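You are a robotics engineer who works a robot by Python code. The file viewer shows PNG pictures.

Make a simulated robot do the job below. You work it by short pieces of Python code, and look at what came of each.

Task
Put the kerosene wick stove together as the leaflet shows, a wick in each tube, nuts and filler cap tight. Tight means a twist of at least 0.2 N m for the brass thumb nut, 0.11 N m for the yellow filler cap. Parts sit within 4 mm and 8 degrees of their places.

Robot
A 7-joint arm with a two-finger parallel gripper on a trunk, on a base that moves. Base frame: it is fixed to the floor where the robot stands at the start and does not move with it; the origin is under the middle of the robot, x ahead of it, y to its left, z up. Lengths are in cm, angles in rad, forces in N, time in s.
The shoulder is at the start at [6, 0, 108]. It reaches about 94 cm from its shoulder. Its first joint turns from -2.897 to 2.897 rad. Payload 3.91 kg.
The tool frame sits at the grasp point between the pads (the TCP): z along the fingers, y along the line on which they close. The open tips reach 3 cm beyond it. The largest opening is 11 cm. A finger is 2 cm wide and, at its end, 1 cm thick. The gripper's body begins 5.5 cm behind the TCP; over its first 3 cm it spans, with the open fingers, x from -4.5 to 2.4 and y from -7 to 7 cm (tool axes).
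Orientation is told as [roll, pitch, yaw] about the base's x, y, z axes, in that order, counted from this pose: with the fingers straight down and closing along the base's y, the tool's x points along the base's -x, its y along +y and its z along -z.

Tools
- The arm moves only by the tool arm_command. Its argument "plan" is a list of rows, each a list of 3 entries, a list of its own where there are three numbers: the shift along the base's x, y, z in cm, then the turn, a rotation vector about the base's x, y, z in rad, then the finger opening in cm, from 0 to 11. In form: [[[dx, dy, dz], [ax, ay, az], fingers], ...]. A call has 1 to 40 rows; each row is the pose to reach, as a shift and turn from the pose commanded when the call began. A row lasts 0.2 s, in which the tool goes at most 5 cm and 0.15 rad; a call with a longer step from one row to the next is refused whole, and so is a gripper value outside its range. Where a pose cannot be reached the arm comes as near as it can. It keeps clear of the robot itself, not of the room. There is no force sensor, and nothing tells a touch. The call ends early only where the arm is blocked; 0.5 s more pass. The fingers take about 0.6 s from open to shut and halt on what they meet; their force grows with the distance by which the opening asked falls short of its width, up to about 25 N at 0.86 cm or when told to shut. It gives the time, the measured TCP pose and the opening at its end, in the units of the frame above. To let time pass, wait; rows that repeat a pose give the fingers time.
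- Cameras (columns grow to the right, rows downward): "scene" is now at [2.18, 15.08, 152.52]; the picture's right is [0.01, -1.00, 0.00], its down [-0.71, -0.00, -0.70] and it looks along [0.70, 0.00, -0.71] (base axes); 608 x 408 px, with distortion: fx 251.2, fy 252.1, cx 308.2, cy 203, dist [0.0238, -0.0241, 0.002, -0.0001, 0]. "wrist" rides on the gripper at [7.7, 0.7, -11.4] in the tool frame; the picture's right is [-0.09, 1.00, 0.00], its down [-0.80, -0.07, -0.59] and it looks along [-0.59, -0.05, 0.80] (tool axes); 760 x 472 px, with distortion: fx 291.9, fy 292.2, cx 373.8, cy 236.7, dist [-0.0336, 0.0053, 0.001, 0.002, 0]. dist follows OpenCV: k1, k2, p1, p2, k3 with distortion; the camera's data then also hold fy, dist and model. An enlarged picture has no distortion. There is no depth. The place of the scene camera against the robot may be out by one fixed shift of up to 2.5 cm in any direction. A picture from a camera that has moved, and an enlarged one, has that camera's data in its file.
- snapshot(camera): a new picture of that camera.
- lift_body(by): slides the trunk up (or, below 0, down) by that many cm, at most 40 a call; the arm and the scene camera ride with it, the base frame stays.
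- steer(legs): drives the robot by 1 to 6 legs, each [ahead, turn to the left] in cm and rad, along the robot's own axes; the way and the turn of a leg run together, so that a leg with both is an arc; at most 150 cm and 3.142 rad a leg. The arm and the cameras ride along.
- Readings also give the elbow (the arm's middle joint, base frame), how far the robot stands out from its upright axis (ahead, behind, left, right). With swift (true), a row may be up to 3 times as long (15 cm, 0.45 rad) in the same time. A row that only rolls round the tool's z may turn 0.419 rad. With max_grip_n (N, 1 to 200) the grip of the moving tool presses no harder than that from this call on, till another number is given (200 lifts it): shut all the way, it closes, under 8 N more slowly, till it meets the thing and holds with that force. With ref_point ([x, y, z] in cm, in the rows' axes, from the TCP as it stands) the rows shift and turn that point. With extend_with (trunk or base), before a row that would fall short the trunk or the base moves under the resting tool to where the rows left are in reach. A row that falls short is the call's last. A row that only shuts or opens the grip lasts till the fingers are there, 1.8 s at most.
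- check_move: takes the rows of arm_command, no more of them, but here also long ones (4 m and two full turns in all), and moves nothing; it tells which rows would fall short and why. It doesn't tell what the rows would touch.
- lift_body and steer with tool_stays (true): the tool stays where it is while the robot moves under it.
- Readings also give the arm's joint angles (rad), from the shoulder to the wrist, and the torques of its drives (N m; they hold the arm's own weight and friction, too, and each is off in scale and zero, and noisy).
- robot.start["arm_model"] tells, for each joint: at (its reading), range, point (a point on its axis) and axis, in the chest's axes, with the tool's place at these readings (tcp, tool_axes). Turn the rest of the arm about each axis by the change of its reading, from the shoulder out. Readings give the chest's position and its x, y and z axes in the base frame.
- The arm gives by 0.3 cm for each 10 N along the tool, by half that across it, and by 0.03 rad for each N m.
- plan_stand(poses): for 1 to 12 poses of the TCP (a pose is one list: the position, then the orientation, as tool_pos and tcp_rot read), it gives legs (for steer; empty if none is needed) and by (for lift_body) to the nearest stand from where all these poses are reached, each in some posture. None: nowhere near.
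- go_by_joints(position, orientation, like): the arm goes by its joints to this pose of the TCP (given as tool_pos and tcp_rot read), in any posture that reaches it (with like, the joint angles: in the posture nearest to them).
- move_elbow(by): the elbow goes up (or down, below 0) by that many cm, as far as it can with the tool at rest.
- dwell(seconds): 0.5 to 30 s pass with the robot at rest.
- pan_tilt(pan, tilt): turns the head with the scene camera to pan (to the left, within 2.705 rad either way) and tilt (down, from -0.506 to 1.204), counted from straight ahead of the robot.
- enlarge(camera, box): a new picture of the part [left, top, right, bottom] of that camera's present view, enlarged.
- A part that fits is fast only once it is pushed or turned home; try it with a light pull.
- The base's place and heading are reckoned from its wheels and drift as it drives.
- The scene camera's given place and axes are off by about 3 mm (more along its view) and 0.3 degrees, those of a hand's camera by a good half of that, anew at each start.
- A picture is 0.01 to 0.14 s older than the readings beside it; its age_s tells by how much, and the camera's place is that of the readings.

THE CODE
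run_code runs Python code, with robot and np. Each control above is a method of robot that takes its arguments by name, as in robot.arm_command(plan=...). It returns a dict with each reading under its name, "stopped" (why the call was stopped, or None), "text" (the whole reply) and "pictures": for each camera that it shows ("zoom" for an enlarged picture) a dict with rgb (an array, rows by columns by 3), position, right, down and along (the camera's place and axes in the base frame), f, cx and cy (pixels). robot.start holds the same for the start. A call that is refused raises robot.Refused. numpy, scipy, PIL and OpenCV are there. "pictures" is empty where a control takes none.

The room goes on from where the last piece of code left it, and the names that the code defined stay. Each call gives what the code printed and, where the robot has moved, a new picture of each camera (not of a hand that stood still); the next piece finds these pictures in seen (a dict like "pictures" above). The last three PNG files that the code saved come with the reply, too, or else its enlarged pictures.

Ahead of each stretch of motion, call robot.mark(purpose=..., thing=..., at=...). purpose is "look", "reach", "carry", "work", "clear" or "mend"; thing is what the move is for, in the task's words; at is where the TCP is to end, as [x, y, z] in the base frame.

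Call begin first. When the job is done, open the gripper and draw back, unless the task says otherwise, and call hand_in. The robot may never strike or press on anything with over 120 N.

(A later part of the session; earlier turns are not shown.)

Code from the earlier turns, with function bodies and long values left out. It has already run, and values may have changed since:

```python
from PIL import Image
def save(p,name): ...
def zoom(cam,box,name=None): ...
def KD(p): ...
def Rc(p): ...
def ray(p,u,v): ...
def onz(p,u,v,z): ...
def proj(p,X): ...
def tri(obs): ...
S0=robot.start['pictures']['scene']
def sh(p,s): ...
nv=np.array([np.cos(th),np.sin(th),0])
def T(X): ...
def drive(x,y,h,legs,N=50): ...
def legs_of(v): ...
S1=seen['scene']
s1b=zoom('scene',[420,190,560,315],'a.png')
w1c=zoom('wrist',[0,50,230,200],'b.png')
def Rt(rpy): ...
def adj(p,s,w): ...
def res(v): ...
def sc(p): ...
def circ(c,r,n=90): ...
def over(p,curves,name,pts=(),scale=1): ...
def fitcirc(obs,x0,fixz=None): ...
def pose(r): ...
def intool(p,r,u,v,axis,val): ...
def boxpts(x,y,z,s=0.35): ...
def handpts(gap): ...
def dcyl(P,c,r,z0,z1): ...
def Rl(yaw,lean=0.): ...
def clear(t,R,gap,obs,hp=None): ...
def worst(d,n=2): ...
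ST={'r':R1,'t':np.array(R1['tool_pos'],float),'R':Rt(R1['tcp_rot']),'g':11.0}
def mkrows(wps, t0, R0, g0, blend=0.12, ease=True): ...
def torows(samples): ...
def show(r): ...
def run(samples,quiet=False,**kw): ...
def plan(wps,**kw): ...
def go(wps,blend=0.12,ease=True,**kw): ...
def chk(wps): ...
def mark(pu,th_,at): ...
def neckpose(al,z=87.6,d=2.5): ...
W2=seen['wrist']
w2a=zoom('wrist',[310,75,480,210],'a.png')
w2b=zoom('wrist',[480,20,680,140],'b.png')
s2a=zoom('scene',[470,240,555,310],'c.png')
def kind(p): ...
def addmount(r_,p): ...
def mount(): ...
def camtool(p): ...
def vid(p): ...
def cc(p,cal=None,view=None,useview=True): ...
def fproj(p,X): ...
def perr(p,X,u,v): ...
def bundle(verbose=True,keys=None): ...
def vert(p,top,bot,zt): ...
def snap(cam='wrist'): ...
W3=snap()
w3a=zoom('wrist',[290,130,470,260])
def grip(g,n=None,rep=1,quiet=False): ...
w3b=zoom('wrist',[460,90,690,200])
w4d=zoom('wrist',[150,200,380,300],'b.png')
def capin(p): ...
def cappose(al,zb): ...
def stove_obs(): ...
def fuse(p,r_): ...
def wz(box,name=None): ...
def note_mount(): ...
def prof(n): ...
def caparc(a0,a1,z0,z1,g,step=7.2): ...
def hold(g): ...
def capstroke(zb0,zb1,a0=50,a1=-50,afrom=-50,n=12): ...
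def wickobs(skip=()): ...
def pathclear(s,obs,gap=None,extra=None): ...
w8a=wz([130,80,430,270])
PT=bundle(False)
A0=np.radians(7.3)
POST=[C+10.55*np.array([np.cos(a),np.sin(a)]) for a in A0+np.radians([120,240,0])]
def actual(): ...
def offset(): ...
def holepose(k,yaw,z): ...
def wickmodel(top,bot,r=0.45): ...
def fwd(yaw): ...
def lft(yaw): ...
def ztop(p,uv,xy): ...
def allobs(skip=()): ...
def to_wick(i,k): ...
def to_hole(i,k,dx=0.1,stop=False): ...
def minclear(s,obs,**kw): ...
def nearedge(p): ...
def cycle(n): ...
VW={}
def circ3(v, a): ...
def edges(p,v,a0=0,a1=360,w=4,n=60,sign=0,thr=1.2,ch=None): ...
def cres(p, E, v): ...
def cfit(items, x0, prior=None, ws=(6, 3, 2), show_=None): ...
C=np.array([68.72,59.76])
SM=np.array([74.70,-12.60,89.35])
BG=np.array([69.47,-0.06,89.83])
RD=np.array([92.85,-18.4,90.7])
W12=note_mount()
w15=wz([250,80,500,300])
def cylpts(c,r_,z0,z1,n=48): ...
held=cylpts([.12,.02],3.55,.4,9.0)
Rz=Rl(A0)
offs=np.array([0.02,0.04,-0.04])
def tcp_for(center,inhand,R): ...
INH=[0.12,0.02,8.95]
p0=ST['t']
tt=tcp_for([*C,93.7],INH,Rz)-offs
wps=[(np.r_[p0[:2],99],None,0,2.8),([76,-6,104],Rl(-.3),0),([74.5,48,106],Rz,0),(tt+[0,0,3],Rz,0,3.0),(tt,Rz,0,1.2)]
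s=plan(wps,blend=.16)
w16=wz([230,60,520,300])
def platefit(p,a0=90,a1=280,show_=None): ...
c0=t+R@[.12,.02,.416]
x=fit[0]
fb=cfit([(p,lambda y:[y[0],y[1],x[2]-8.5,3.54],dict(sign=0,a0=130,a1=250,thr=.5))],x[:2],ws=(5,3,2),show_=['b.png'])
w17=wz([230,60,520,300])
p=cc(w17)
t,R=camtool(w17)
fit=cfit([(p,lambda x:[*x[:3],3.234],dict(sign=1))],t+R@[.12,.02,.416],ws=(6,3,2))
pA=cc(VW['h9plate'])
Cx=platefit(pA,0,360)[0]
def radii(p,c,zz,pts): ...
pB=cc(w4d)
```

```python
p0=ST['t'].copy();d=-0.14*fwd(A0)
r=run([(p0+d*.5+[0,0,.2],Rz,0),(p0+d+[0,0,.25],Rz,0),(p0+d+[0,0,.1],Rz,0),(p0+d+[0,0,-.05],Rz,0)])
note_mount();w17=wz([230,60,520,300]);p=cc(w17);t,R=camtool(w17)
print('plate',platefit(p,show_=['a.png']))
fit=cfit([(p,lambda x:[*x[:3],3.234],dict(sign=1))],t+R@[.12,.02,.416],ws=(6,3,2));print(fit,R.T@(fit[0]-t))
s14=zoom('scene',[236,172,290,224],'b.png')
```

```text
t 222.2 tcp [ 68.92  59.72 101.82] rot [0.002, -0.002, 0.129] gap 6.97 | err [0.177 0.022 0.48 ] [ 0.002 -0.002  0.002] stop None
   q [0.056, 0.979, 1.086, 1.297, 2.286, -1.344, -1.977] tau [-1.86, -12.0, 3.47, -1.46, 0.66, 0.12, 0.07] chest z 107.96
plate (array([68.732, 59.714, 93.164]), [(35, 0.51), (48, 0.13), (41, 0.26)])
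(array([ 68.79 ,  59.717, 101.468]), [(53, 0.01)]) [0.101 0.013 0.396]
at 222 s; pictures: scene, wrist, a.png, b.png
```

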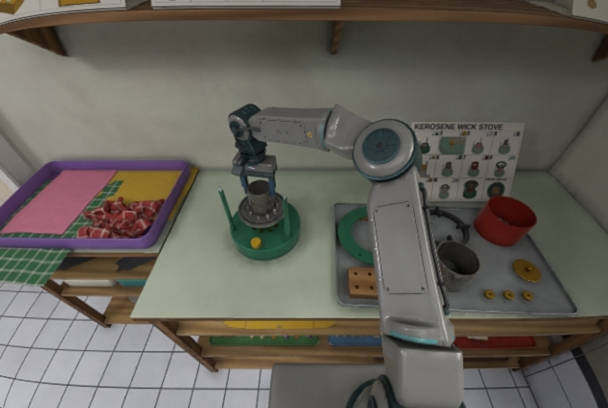

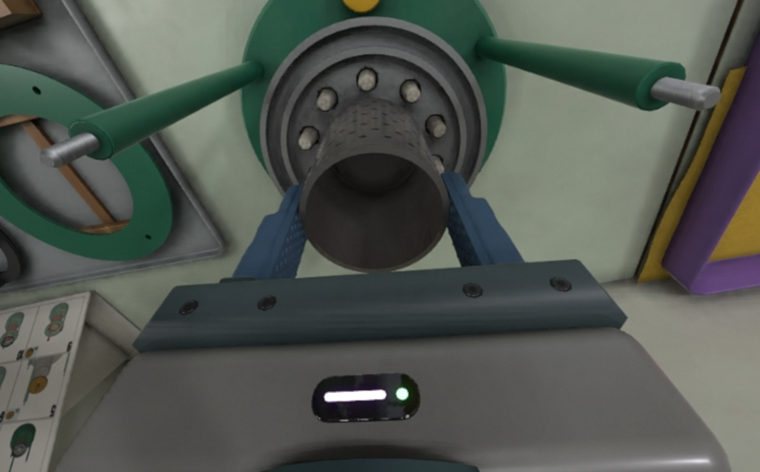

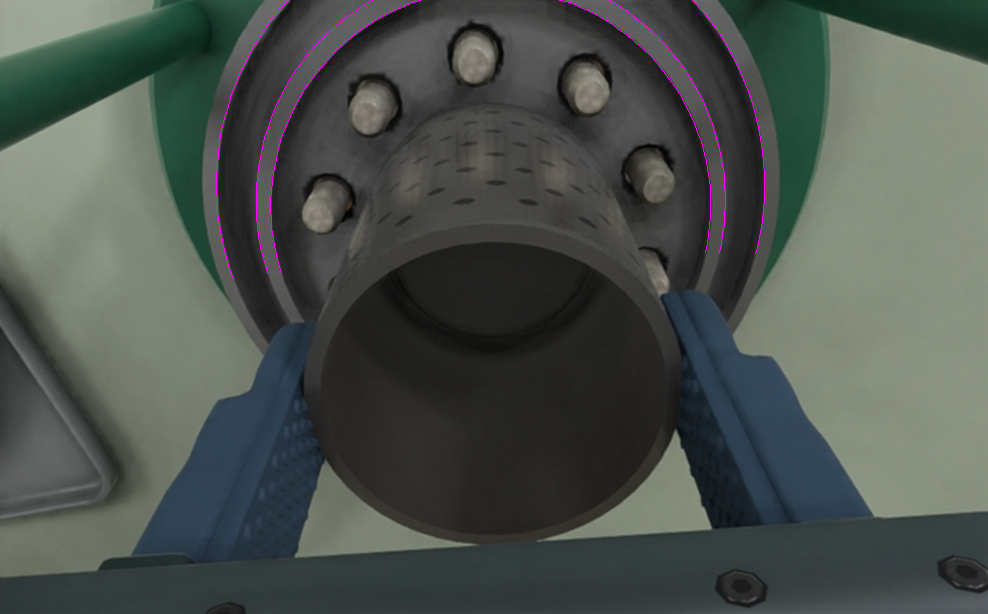

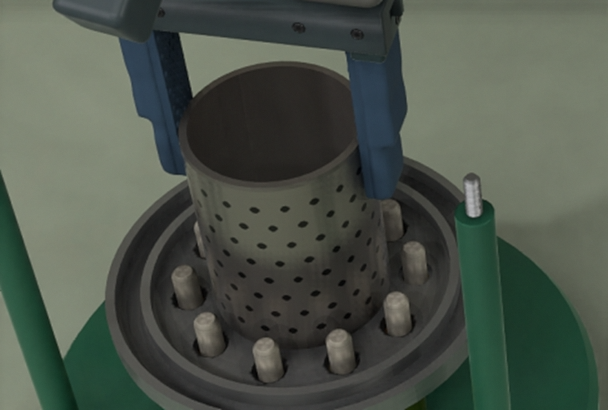

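```python
s15=zoom('scene',[246,200,282,226]);q=cc(s15)
print('plate scene',platefit(q,100,300))
Image.fromarray(np.clip(s15['rgb']*1.8,0,255).astype(np.uint8)).resize((912,615),Image.BICUBIC).save('a.png')
w18=wz([300,70,450,165]);p=cc(w18)
Image.fromarray(np.clip(w18['rgb']*1.8,0,255).astype(np.uint8)).save('b.png')
for zz in (92.45,92.7,92.95):
    a=cfit([(p,lambda y:[y[0],y[1],zz,3.54],dict(sign=0,a0=130,a1=250,thr=.3))],[68.75,59.72],ws=(8,4,2))
    b=cfit([(q,lambda y:[y[0],y[1],zz,3.54],dict(sign=0,a0=170,a1=260,thr=.3))],[68.72,59.72],ws=(8,4,2))
    print(zz,a,b)
over(q,[circ([68.72,59.74,92.45],3.54),circ([68.72,59.74,92.95],3.54),circ([68.72,59.74,93.2],6.04)],'c.png',scale=1.5)
```

```text
plate scene (array([68.355, 59.625, 93.559]), [(35, 0.51), (60, 0.26), (53, 0.24)])
92.45 (array([68.791, 59.707]), [(43, 0.42)]) (array([68.707, 59.811]), [(47, 0.24)])
92.7 (array([68.766, 59.71 ]), [(44, 0.35)]) (array([68.518, 59.696]), [(46, 0.23)])
92.95 (array([68.705, 59.741]), [(46, 0.62)]) (array([68.606, 59.535]), [(34, 0.49)])
at 222 s; pictures: a.png, b.png, c.png
```

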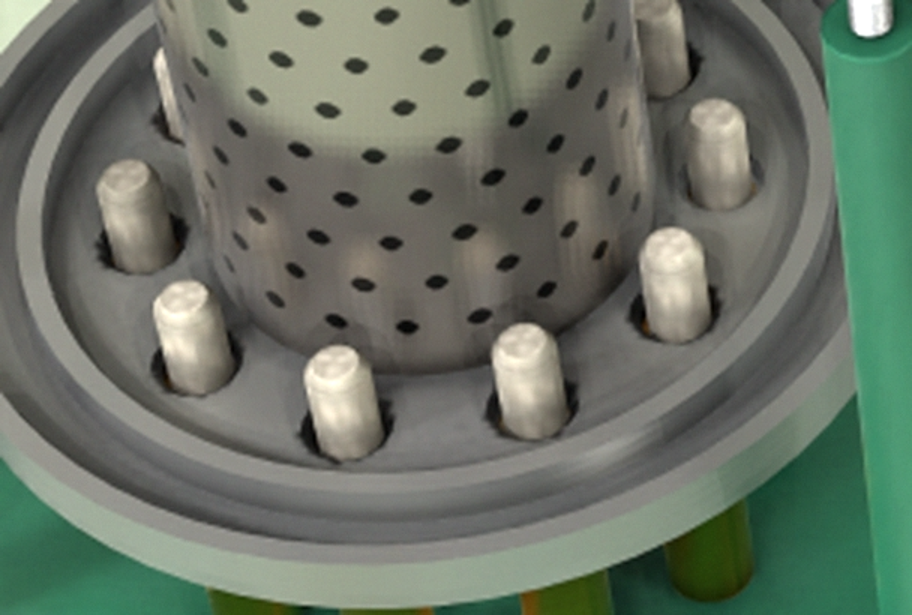

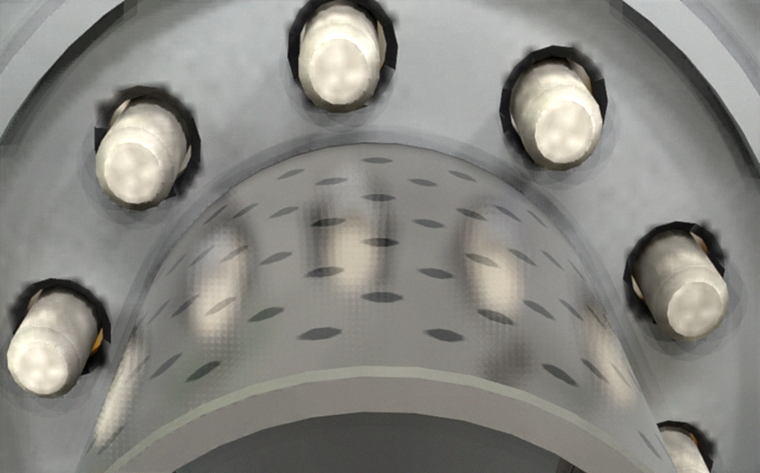

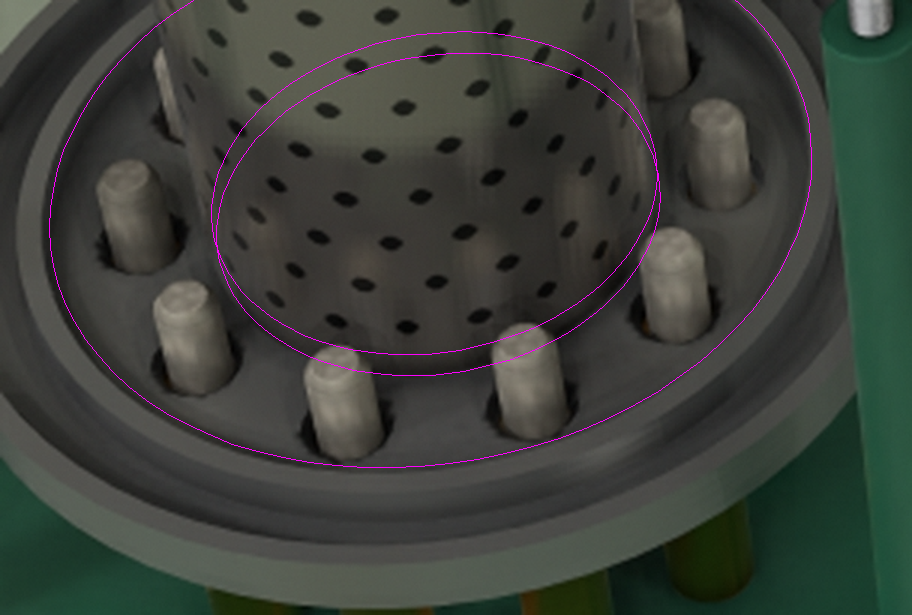

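```python
def shiftcam(q,items,free):
    pass
def platefit_fixz(p,a0,a1,zz=93.2):
    return cfit([(p,lambda x:[x[0],x[1],zz,7.46],dict(sign=1,a0=a0,a1=a1,thr=.6)),(p,lambda x:[x[0],x[1],zz,6.04],dict(sign=1,a0=a0,a1=a1,thr=.6)),(p,lambda x:[x[0],x[1],zz,6.43],dict(sign=-1,a0=a0,a1=a1,thr=.6))],C,ws=(8,3,2))
q=cc(s14);pf=platefit_fixz(q,90,290);print(pf)
q=sh(q,np.r_[C-pf[0],0])
print('top',cfit([(q,lambda x:[68.78,x[0],x[1],3.234],dict(sign=1))],[59.76,101.45],ws=(6,3,2)))
print('bot',cfit([(q,lambda x:[68.77,59.76,x[0],3.54],dict(sign=0,a0=185,a1=235,thr=.3))],[92.55],ws=(6,3,2)))
# on the tray: start views
for nm,q in [('s2a',cc(s2a)),('s1b',cc(s1b)),('w3b',cc(W3)),('w2b',cc(W2))]:
    a=cfit([(q,lambda x:[x[0],x[1],89.4,3.54],dict(sign=0))],SM[:2],ws=(3,2,2))[0]
    a0=(100,190) if nm[0]=='s' else (170,260)
    b=cfit([(q,lambda x:[a[0],a[1],x[0],3.54],dict(sign=0,a0=a0[0],a1=a0[1],thr=.4))],[80.7],ws=(5,3,2));print(nm,a,b)
```

```text
(array([68.623, 59.809]), [(41, 0.26), (60, 0.27), (57, 0.51)])
top (array([ 59.733, 101.546]), [(52, 0.25)])
bot (array([92.509]), [(47, 0.23)])
s2a [ 74.641 -12.539] (array([80.36]), [(47, 0.03)])
s1b [ 74.716 -12.614] (array([80.352]), [(47, 0.01)])
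w3b [ 73.464 -13.637] (array([80.813]), [(26, 0.63)])
w2b [ 74.806 -12.414] (array([80.151]), [(60, 0.26)])
at 222 s; pictures: none, as the robot has not moved
```

```python
def bot(ps,c,R_,sign=0,ch=None):
    it=[]
    for p in ps:
        q=cc(p);a=np.degrees(np.arctan2(*(q['position'][:2]-c[:2])[::-1]))
        it.append((q,lambda x:[x[0],x[1],x[2],x[3]],dict(a0=a-50,a1=a+50,thr=.4,sign=sign,ch=ch)))
    return it
it=bot([w2b,w3b,s2a,w15],SM,3.54)
print(cfit(it,[*SM[:2],80.6,3.54],prior=lambda x:[(x[3]-3.54)/.02],ws=(12,5,3),show_=['a.png','b.png']))
it=bot([w1c,s1b,w8a,W2],BG,5.9)
print(cfit(it,[*BG[:2],80.6,5.9],prior=lambda x:[(x[3]-5.9)/.02],ws=(8,4,2),show_=['c.png']))
print(tri([(cc(w2a),556,124),(cc(w1c),73,135),(cc(W12),201.5,133)]),tri([(cc(w2b),182,271),(cc(w1c),185,128),(cc(W12),253,72)]))
```

```text
(array([ 74.65 , -12.561,  80.309,   3.461]), [(57, 0.26), (28, 1.45), (46, 0.73), (50, 0.63)])
(array([69.434, -0.014, 80.362,  5.906]), [(60, 0.01), (60, 0.26), (40, 0.27), (44, 0.03)])
(array([ 68.258, -21.941,  82.035]), [0.014866208910251316, 0.050510689654651775, 0.060138761095118703]) (array([ 66.904, -16.646,  82.001]), [0.025743625058818366, 0.059182682861236346, 0.07015767142988209])
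at 222 s; pictures: a.png, b.png, c.png
```

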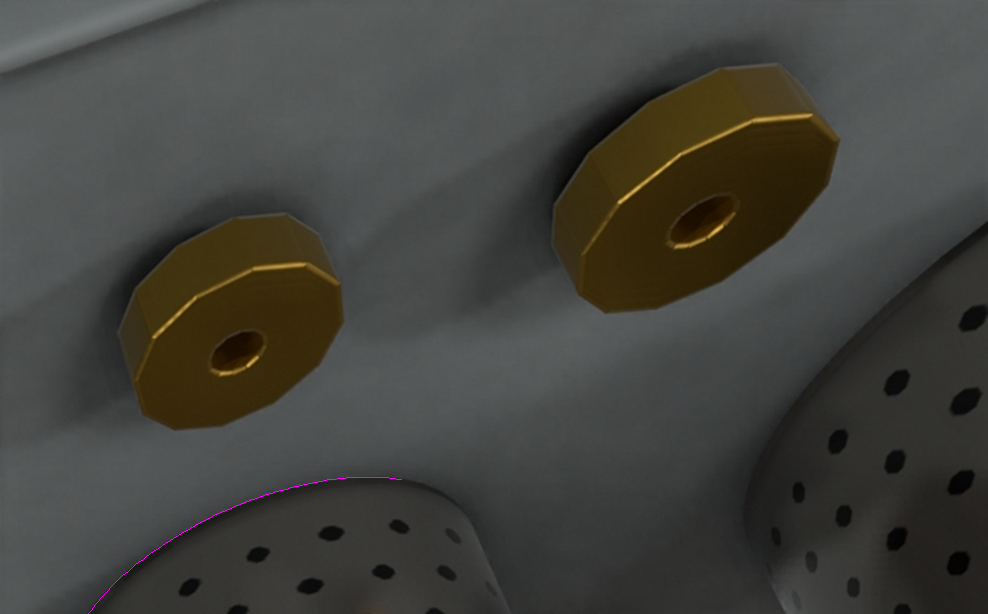

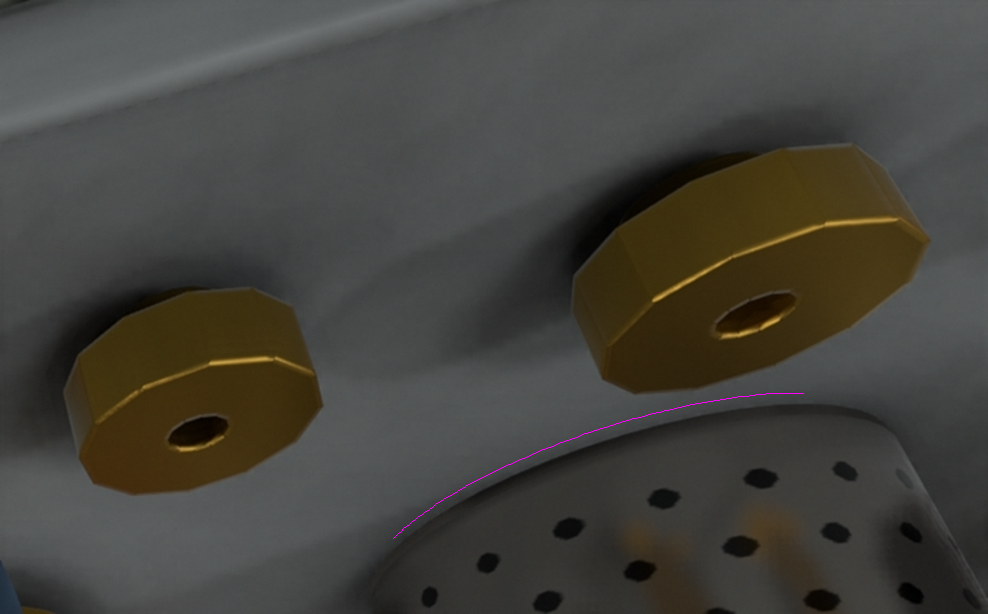

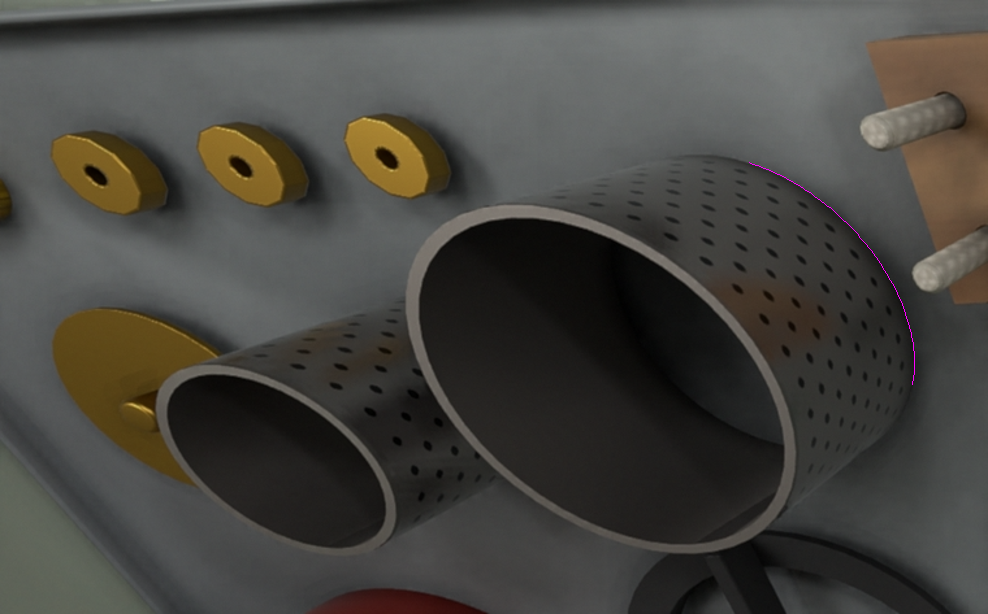

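```python
ZTR=80.37
gold=[-.6,-.3,.9]
it=[(cc(w2a),lambda x:x,dict(a0=-60,a1=100,ch=gold)),(cc(s1b),lambda x:x,dict(a0=-110,a1=80,ch=gold)),(cc(w1c),lambda x:x,dict(a0=-130,a1=-20,ch=gold)),(cc(w15),lambda x:x,dict(a0=-150,a1=-30,ch=gold)),(cc(w2a),lambda x:[x[0],x[1],x[2]-.25,x[3]],dict(a0=140,a1=230,ch=gold))]
DS=cfit(it,[77.55,-24.17,81.5,3.9],ws=(14,6,3,2),show_=['a.png','b.png']);print(DS)
p=cc(w2a);X=PT['knob'];print(X,'knob dia',50/p['f']*((X-p['position'])@p['along']))
over(cc(w3a),[circ(DS[0][:3],DS[0][3]),circ([*DS[0][:2],ZTR],3.1),circ(X,.6)],'c.png')
```

```text
(array([ 77.635, -24.199,  81.42 ,   3.888]), [(40, 0.13), (51, 0.25), (60, 0.24), (0, None), (60, 0.24)])
[ 77.593 -24.179  82.814] knob dia 1.4341132557939942
at 222 s; pictures: a.png, b.png, c.png
```

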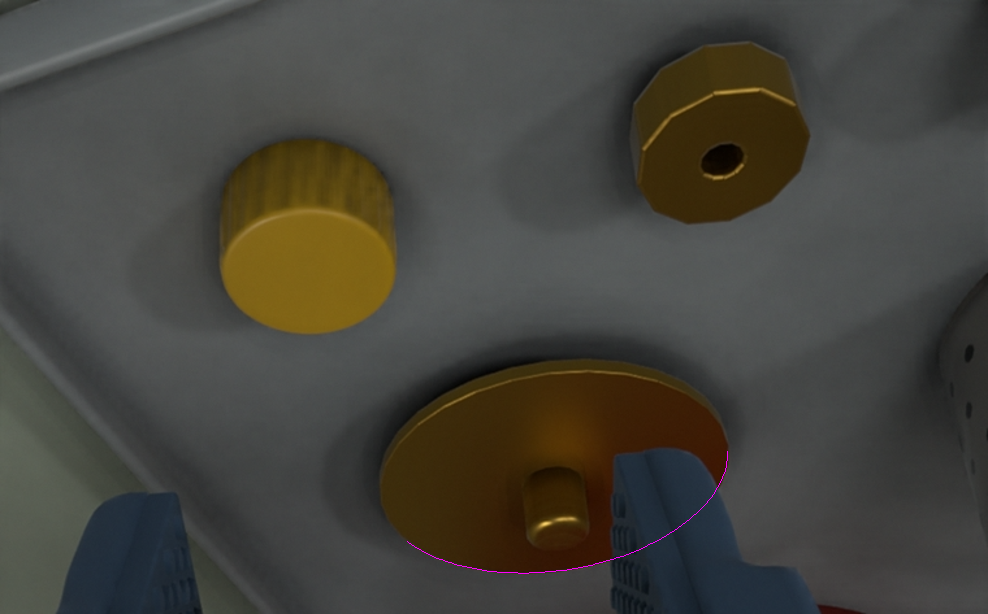

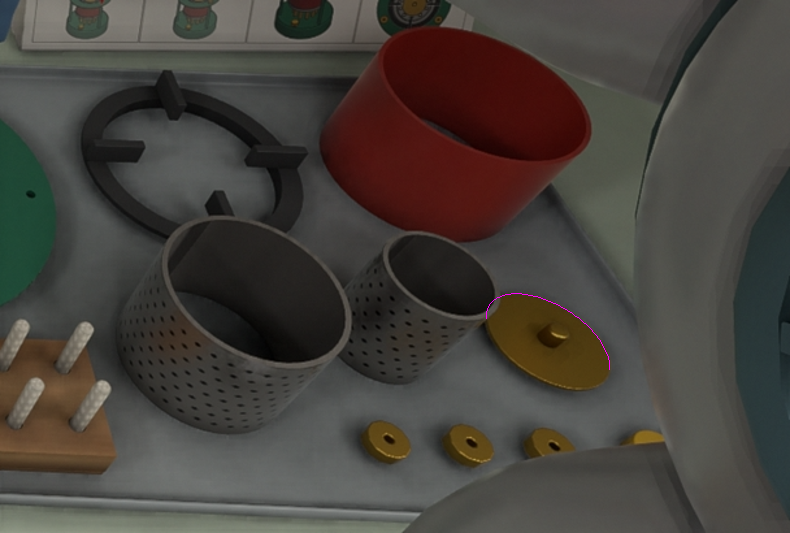

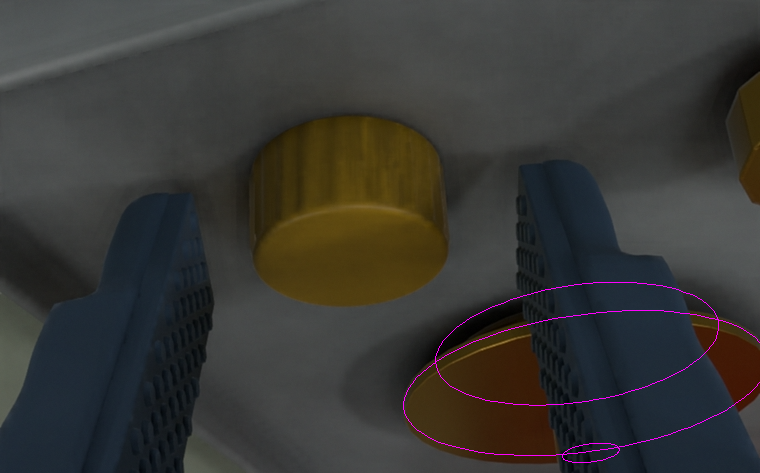

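```python
DSC=np.array([77.62,-24.19,81.42])
p0=ST['t']+[0.12,0,0.42]
mark('clear','inner perforated sleeve',p0+[0,0,4])
r=run([(p0,Rz,0),(p0,Rz,8.2)]);note_mount();w19=wz([230,60,520,300]);p=cc(w19)
print('plate',platefit(p)[0]);print('sleeve',cfit([(p,lambda x:[*x[:3],3.234],dict(sign=1))],[68.75,59.73,101.45],ws=(6,3,2)))
Rd=Rl(-0.55);g=np.r_[DSC[:2],84.62]-np.array([0.04,0,-0.08])
wps=[(p0+[0,0,4.2],None,8.2,2.4),([73.5,48,107],Rl(0.05),6),([77,-16,99],Rd,3.2),(np.r_[g[:2],89.5],Rd,3.2,3.0),(g,Rd,3.2,1.7)]
SL=[('sleeve',C,3.55,92,101.5)]
s=plan(wps,blend=.14);print(len(s),minclear(s,allobs()+SL));chk([(w[0],ST['R'] if w[1] is None else w[1]) for w in wps])
mark('reach','brass disc',g)
r=run(s)
W14=note_mount();w20=wz([270,100,480,270])
over(cc(w20),[circ(DSC,3.89),circ(DSC+[0,0,1.4],.7)],'a.png');s16=zoom('scene',[236,172,290,224],'b.png')
```

```text
t 223.0 tcp [ 68.81  59.67 101.7 ] rot [0.003, -0.001, 0.128] gap 8.17 | err [-0.053 -0.028 -0.06 ] [ 0.003 -0.001  0.001] stop None
   q [0.056, 0.981, 1.084, 1.297, 2.286, -1.342, -1.976] tau [0.22, -16.72, 5.56, -3.75, 0.05, -0.06, 0.02] chest z 107.87
plate [68.66  59.672 93.181]
sleeve (array([ 68.716,  59.659, 101.495]), [(60, 0.02)])
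32 [('fing-sleeve', 0.31), ('fing-sleeve', 0.44), ('fing-sleeve', 0.47)]
every row is in reach
t 229.6 tcp [ 77.64 -24.14  84.57] rot [0.004, 0.002, -0.55] gap 3.31 | err [ 0.06  0.05 -0.13] [ 0.004 -0.    -0.   ] stop None
   q [1.353, 1.258, 0.88, 1.114, 2.213, -1.152, -2.801] tau [0.89, -19.98, 4.78, -3.05, -0.13, -0.06, 0.1] chest z 107.89
at 230 s; pictures: scene, wrist, a.png, b.png
```

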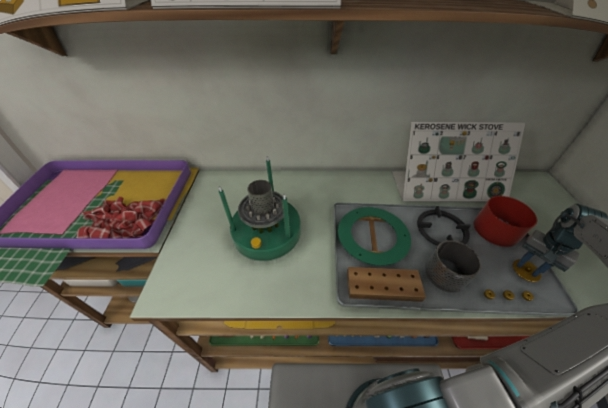

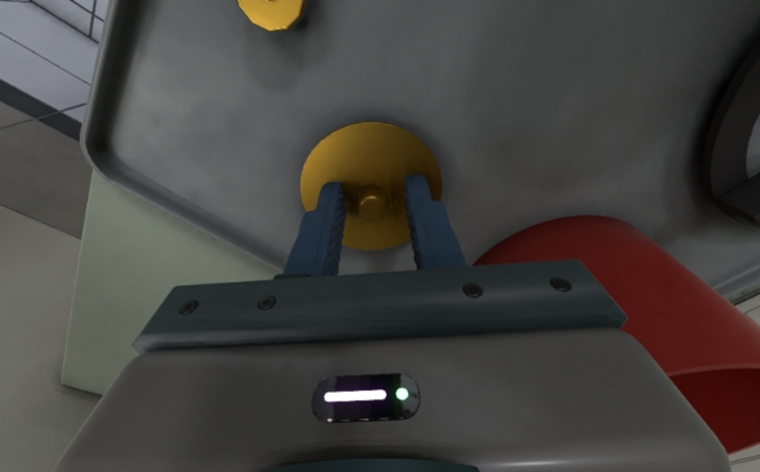

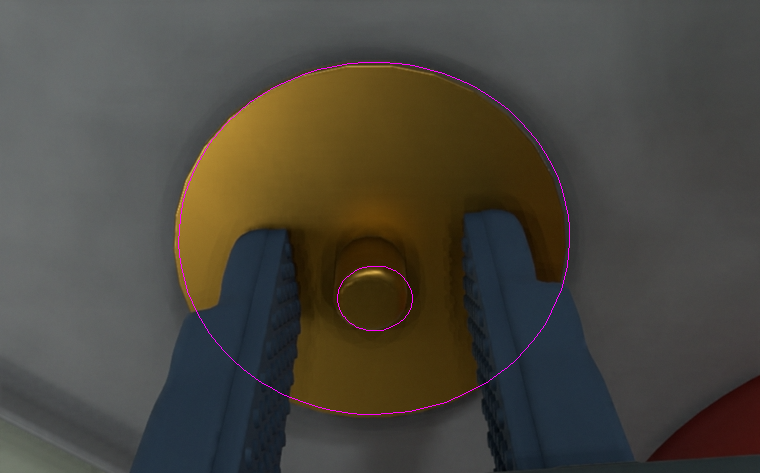

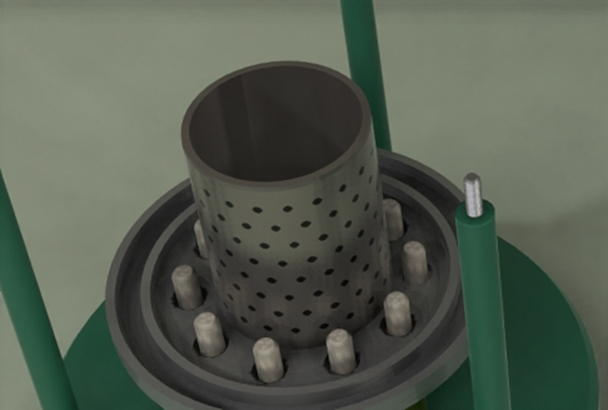

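```python
VW['redA']=wz([460,190,760,460]);VW['nutB']=wz([210,0,330,60])
r=grip(0,15);note_mount();w21=wz([270,100,480,270]);p=cc(w21);t,R=camtool(w21)
def discfit(p,c0,yaw,show_=None):
    y=np.degrees(yaw)
    return cfit([(p,lambda x:[x[0],x[1],x[2]-.3,3.89],dict(a0=y+130,a1=y+230,ch=gold)),(p,lambda x:[*x[:3],3.89],dict(a0=y-15,a1=y+15,ch=gold)),(p,lambda x:[*x[:3],3.89],dict(a0=y+85,a1=y+110,ch=gold)),(p,lambda x:[*x[:3],3.89],dict(a0=y+250,a1=y+275,ch=gold))],c0,prior=lambda x:[(x[2]-c0[2])/.03],ws=(8,4,2),show_=show_)
f=discfit(p,DSC,-.55);print(f,R.T@(f[0]-t));INH=R.T@(f[0]-t)
SLC=C+[0.04,-0.02]
held=cylpts(INH[:2],3.9,3.1,4.25)
tt=tcp_for([*SLC,103.0],INH,Rz)-offs;p0=ST['t']
wps=[(np.r_[p0[:2],92],None,0,2.6),([78,-14,100],Rl(-.45),0),([75,48,109.5],Rz,0),(tt+[0,0,2.6],Rz,0,3.0),(tt,Rz,0,1.2)]
s=plan(wps,blend=.16);print(len(s),minclear(s,allobs()+SL,gap=1.4,extra=held))
mark('carry','brass disc',tt-[0,0,1.2])
r=run(s)
note_mount();w22=wz([230,40,520,280]);p=cc(w22);t,R=camtool(w22)
print('plate',platefit(p));f=discfit(p,t+R@INH,A0,show_=['a.png']);print(f,R.T@(f[0]-t))
s17=zoom('scene',[236,165,290,217],'b.png')
```

```text
t 231.0 tcp [ 77.64 -24.2   84.59] rot [0.004, 0.004, -0.55] gap 1.29 | err [ 0.06 -0.01 -0.11] [ 0.006  0.001 -0.   ] stop None
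   q [1.353, 1.258, 0.881, 1.11, 2.213, -1.155, -2.803] tau [0.23, -19.73, 4.84, -3.27, -0.15, 0.03, 0.08] chest z 107.89
(array([ 77.641, -24.169,  81.451]), [(14, 1.61), (51, 0.23), (60, 0.15), (60, 0.16)]) [-0.078  0.011  3.154]
32 [('held-sleeve', 0.53), ('held-sleeve', 0.6), ('held-sleeve', 1.02)]
t 237.7 tcp [ 68.68  59.73 106.12] rot [0.003, 0.002, 0.132] gap 1.28 | err [ 0.016  0.051 -0.074] [0.003 0.002 0.005] stop None
   q [0.047, 0.927, 1.094, 1.243, 2.342, -1.414, -2.016] tau [0.59, -17.32, 5.29, -4.09, -0.03, 0.04, -0.01] chest z 107.98
plate (array([68.744, 59.732, 93.149]), [(44, 0.48), (60, 0.26), (59, 0.27)])
(array([ 68.812,  59.758, 102.972]), [(60, 0.49), (51, 0.52), (60, 0.25), (60, 0.27)]) [-0.105  0.006  3.184]
at 238 s; pictures: scene, wrist, a.png, b.png
```

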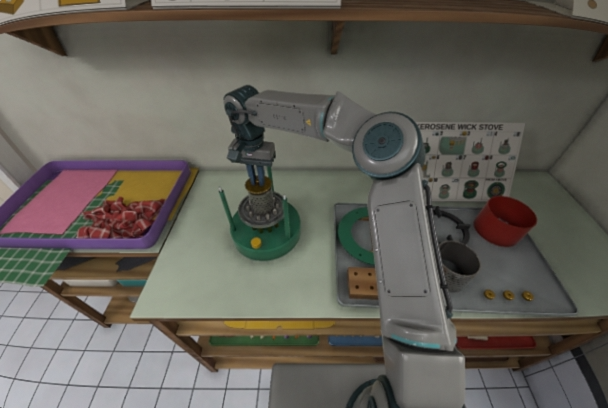

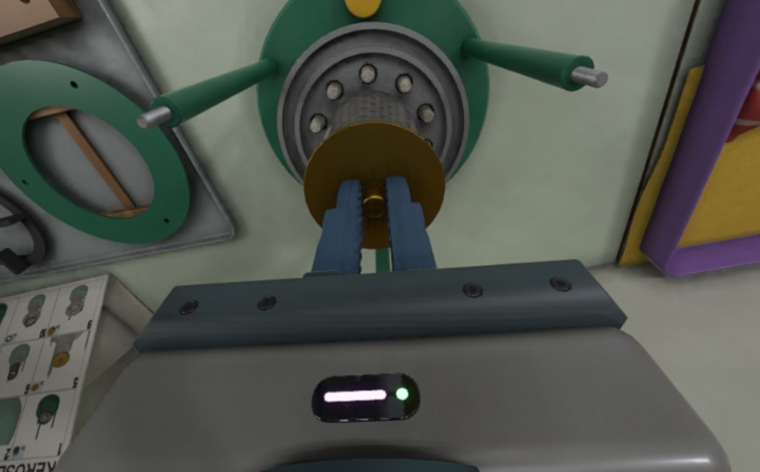

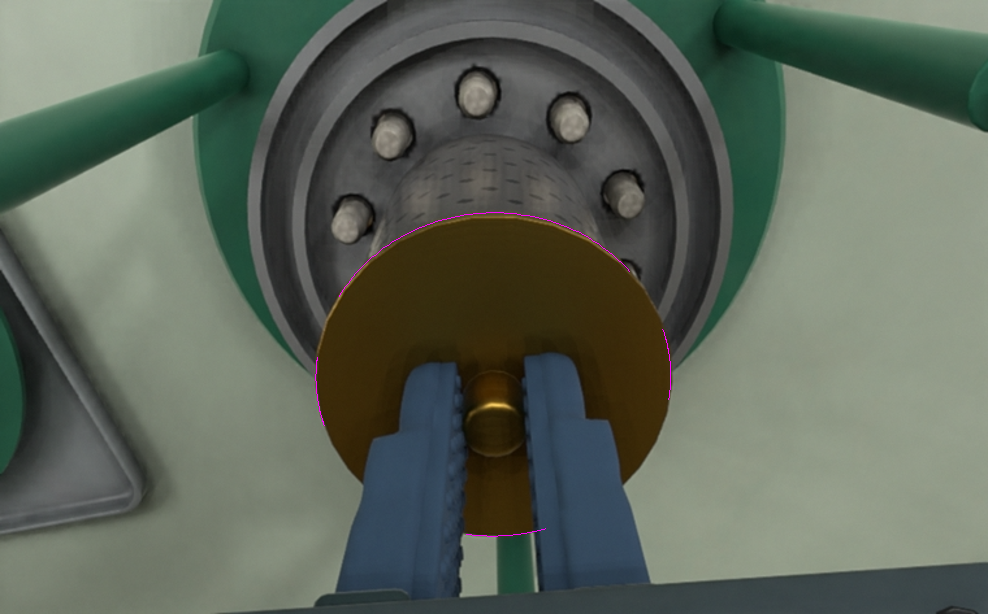

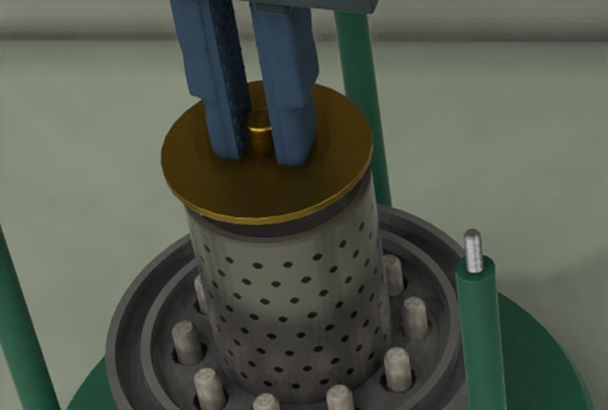

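```python
p0=ST['t'].copy()
mark('work','brass disc',p0+[0,-0.03,-1.27])
r=go([(p0+[-0.01,-0.03,-0.3],None,0,0.6),(p0+[-0.01,-0.03,-1.27],None,0,0.6)])
note_mount();w22=wz([230,40,520,280]);p=cc(w22);t,R=camtool(w22)
print('plate',platefit(p));f=discfit(p,t+R@INH,A0);print(f,R.T@(f[0]-t))
s17=zoom('scene',[240,172,282,202],'b.png')
```

```text
t 238.8 tcp [ 68.7   59.69 104.9 ] rot [0.003, 0.002, 0.132] gap 1.28 | err [ 0.046  0.041 -0.024] [0.003 0.002 0.005] stop None
   q [0.051, 0.939, 1.089, 1.262, 2.332, -1.391, -2.007] tau [0.52, -17.41, 5.2, -3.88, -0.12, 0.09, 0.09] chest z 107.98
plate (array([68.662, 59.718, 93.17 ]), [(44, 0.51), (60, 0.23), (60, 0.26)])
(array([ 68.793,  59.705, 101.735]), [(60, 0.49), (51, 0.51), (60, 0.24), (60, 0.38)]) [-0.102  0.008  3.173]
at 239 s; pictures: scene, wrist, b.png
```

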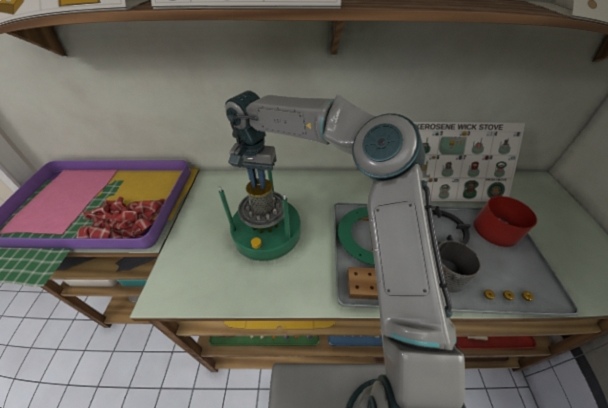

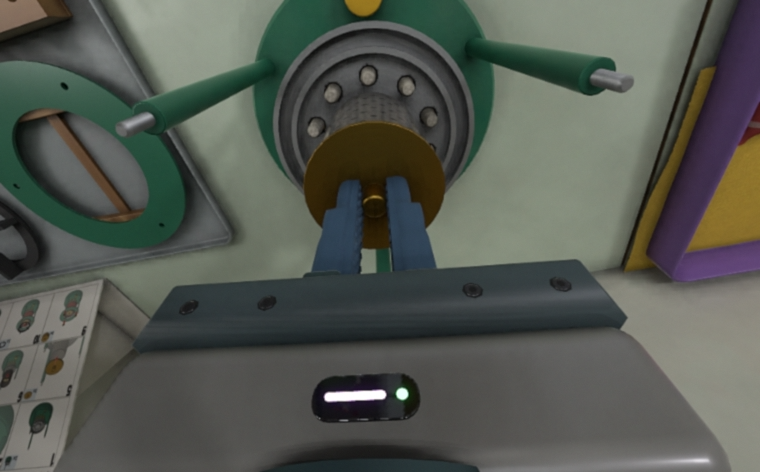

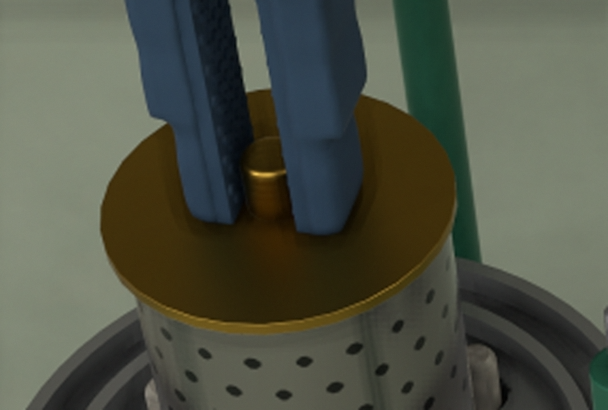

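```python
Image.fromarray(np.vstack([S0['rgb'][0:70,140:440],S1['rgb'][0:70,140:440]]).astype(np.uint8)).resize((1200,560),Image.BICUBIC).save('a.png')
p=zoom('scene',[150,0,450,180],'b.png')
```

```text
at 239 s; pictures: a.png, b.png
```

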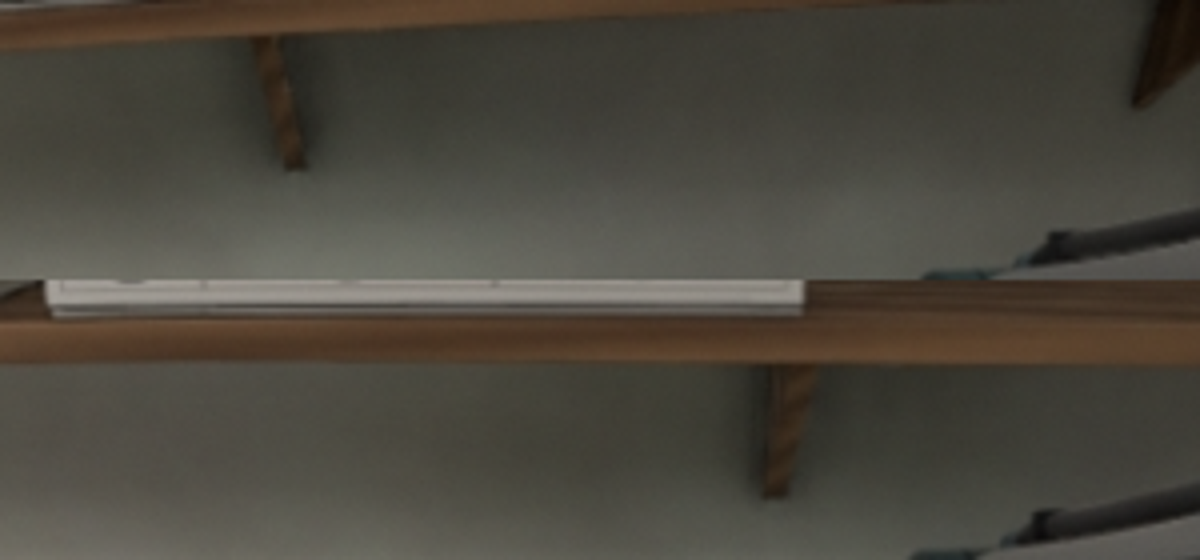

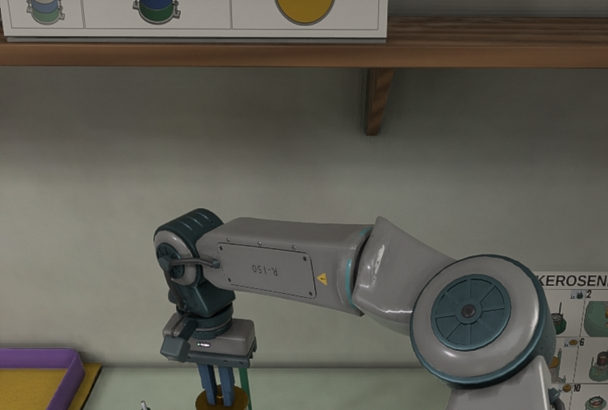

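```python
a,b=cc(S0),cc(S1)
X,e=tri([(a,213.8,42),(b,333.8,54)]);print(T(X),e)
X,e=tri([(a,424,26),(b,333.8,54)])
for u0,u1 in [(207,337),(160,260)]:
    o0,d0=ray(a,u0,9 if u0==207 else 11.5);o1,d1=ray(b,u1,21 if u1==337 else 20)
    A_=np.array([[d0@nv,-d1@nv],[d0[2],-d1[2]]]);s_=np.linalg.solve(A_,[(o1-o0)@nv,(o1-o0)[2]]);print(T(o0+d0*s_[0]),T(o1+d1*s_[1]))
print('wall',T(onz(b,300,170,80)),'stove',T(np.r_[C,0]),T(np.r_[POST[2],0]),T(RD))
o1,d1=ray(b,300,20.5)
for n_ in (80,85,90,95): print(n_,T(o1+d1*(n_-o1@nv)/(d1@nv)))
p=zoom('scene',[205,90,285,170],'a.png');pw=p
print(proj(cc(pw),ST['t']+[0,0,20.5]),pw['f'])
```

```text
[109.775  14.972 129.488] [0.2520235459225097, 0.2520235459225235]
[ 97.634  14.559 139.852] [ 97.634  15.779 139.852]
[ 99.595  26.789 139.691] [ 99.595  33.706 139.691]
wall [118.527  26.065  80.   ] stove [83.189 37.057  0.   ] [93.556 35.31   0.   ] [ 83.413 -44.743  90.7  ]
80 [ 80.     23.83  143.101]
85 [ 85.     23.952 142.205]
90 [ 90.     24.074 141.31 ]
95 [ 95.     24.196 140.414]
[[304.479 106.83 ]] 1292.2
at 239 s; pictures: a.png
```

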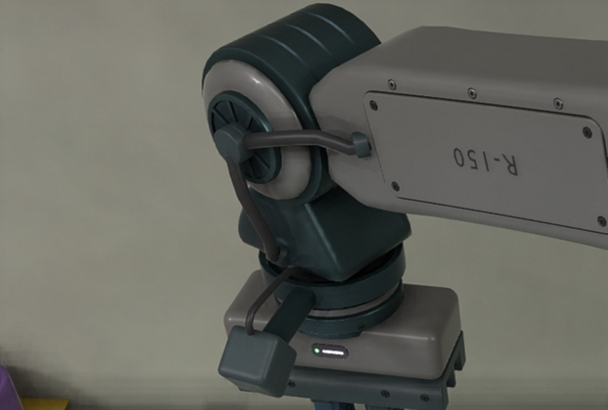

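```python
BG=np.array([69.45,-0.04,89.83]);yb=-0.2;Rb=Rl(yb)
SL=[('sleeve',C,3.95,92,101.8),('knob',C,.7,101,103.2)]
p0=ST['t'].copy();g=BG-5.70*lft(yb)+[0,0,0.55]-np.array([0.04,0,-0.08])
TRAY=[('red',RD[:2],7.3,81,90.8)]
wps=[(p0+[0,0,3.2],None,2.2,2.4),([72.5,47,109],Rl(0.05),2.2),(g+[0.3,3,10],Rb,2.2),(g+[0,0,5],Rb,2.2,3.0),(g,Rb,2.2,1.8)]
s=mkrows(wps,p0,ST['R'],2.2,blend=.14);print(len(s),minclear(s[2:],allobs()+SL));chk([(w[0],ST['R'] if w[1] is None else w[1]) for w in wps])
mark('clear','brass disc',p0+[0,0,3.2]);run(hold(2.2),quiet=True)
mark('reach','outer perforated sleeve',g)
r=run(s)
W15=note_mount();w23=wz([320,50,680,320])
over(cc(w23),[circ(BG,5.9),circ(BG,5.6),circ([*BG[:2],ZTR],5.9)],'a.png');s16=zoom('scene',[236,172,290,224],'b.png')
```

```text
26 [('fing-knob', 1.37), ('fing-knob', 2.48), ('fing-sleeve', 4.19)]
every row is in reach
t 244.8 tcp [68.48 -5.66 90.44] rot [0.0, -0.003, -0.197] gap 2.18 | err [ 0.202 -0.034 -0.02 ] [-0.001 -0.003  0.003] stop None
   q [1.508, 0.906, 1.031, 1.922, 2.147, -0.934, -2.628] tau [-0.07, -14.17, 4.97, -2.62, -0.15, 0.07, 0.08] chest z 108.03
at 245 s; pictures: scene, wrist, a.png, b.png
```

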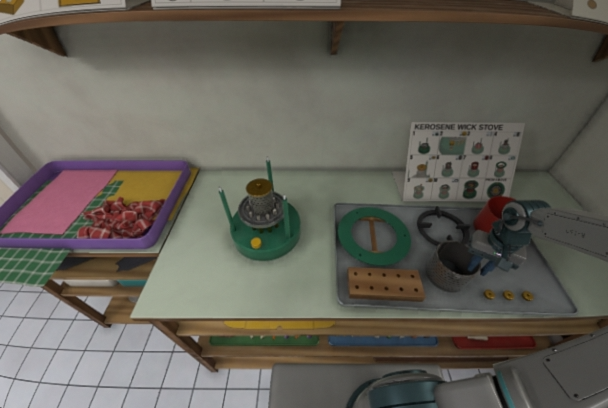

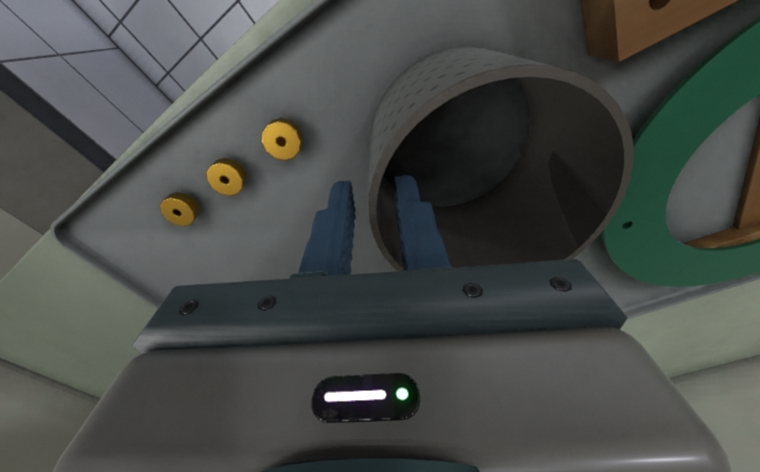

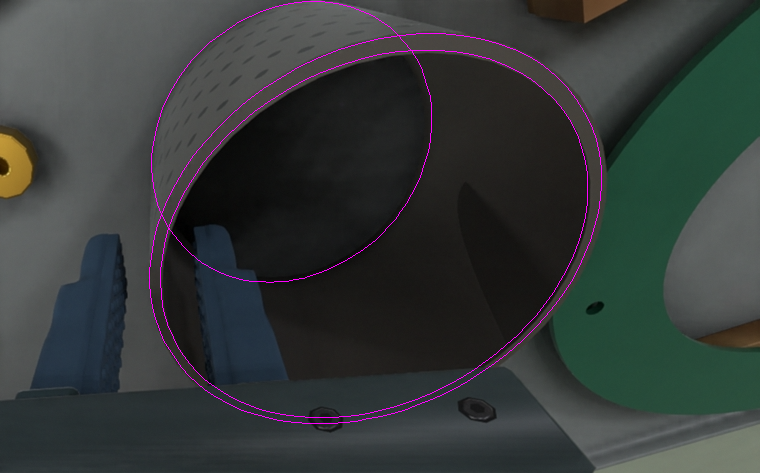

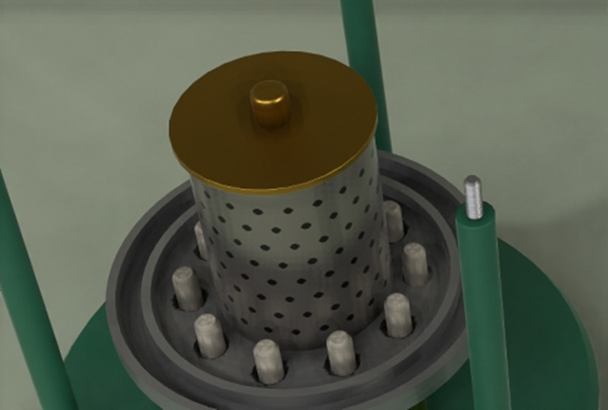

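```python
VW['nutsC']=wz([140,100,320,240]);VW['ringA']=wz([590,20,760,300])
r=grip(0,200);note_mount();w24=wz([320,30,680,300]);p=cc(w24);t,R=camtool(w24)
def rimfit(p,c0,Ro,Ri,yaw,hgt,tilt=True,show_=None,free=False,so=-1,si=1,ch=None):
    y=np.degrees(yaw)
    def top(x,rr): return [x[0],x[1],x[2],rr,x[3],x[4]]
    def botc(x): return [x[0]+hgt*x[3],x[1]+hgt*x[4],x[2]-hgt,Ro,x[3],x[4]]
    it=[(p,lambda x:top(x,Ri),dict(sign=si,a0=y+35,a1=y+255,thr=.6)),(p,lambda x:top(x,Ro),dict(sign=0,a0=y+40,a1=y+150,thr=.8)),(p,botc,dict(sign=0,a0=y+165,a1=y+255,thr=.5,ch=ch))]
    return cfit(it,[*c0,0,0],prior=None if tilt else (lambda x:[x[3]/1e-4,x[4]/1e-4]),ws=(8,4,2),show_=show_)
f=rimfit(p,BG,5.9,5.58,yb,9.45,show_=['a.png']);print(f,R.T@(f[0][:3]-t))
f0=rimfit(p,BG,5.9,5.58,yb,9.45,tilt=False);print(f0,R.T@(f0[0][:3]-t))
```

```text
t 245.4 tcp [68.48 -5.65 90.44] rot [0.0, -0.003, -0.197] gap 0.39 | err [ 0.202 -0.024 -0.02 ] [-0.001 -0.003  0.003] stop None
   q [1.51, 0.906, 1.031, 1.922, 2.147, -0.934, -2.628] tau [0.58, -14.16, 5.25, -2.75, -0.2, 0.1, 0.11] chest z 108.03
(array([69.643,  0.009, 89.91 , -0.001,  0.006]), [(51, 0.53), (50, 0.2), (58, 0.31)]) [-0.097  5.752  0.543]
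(array([69.636,  0.024, 89.926, -0.   ,  0.   ]), [(42, 0.78), (51, 0.15), (54, 0.48)]) [-0.087  5.766  0.527]
at 245 s; pictures: scene, wrist, a.png
```

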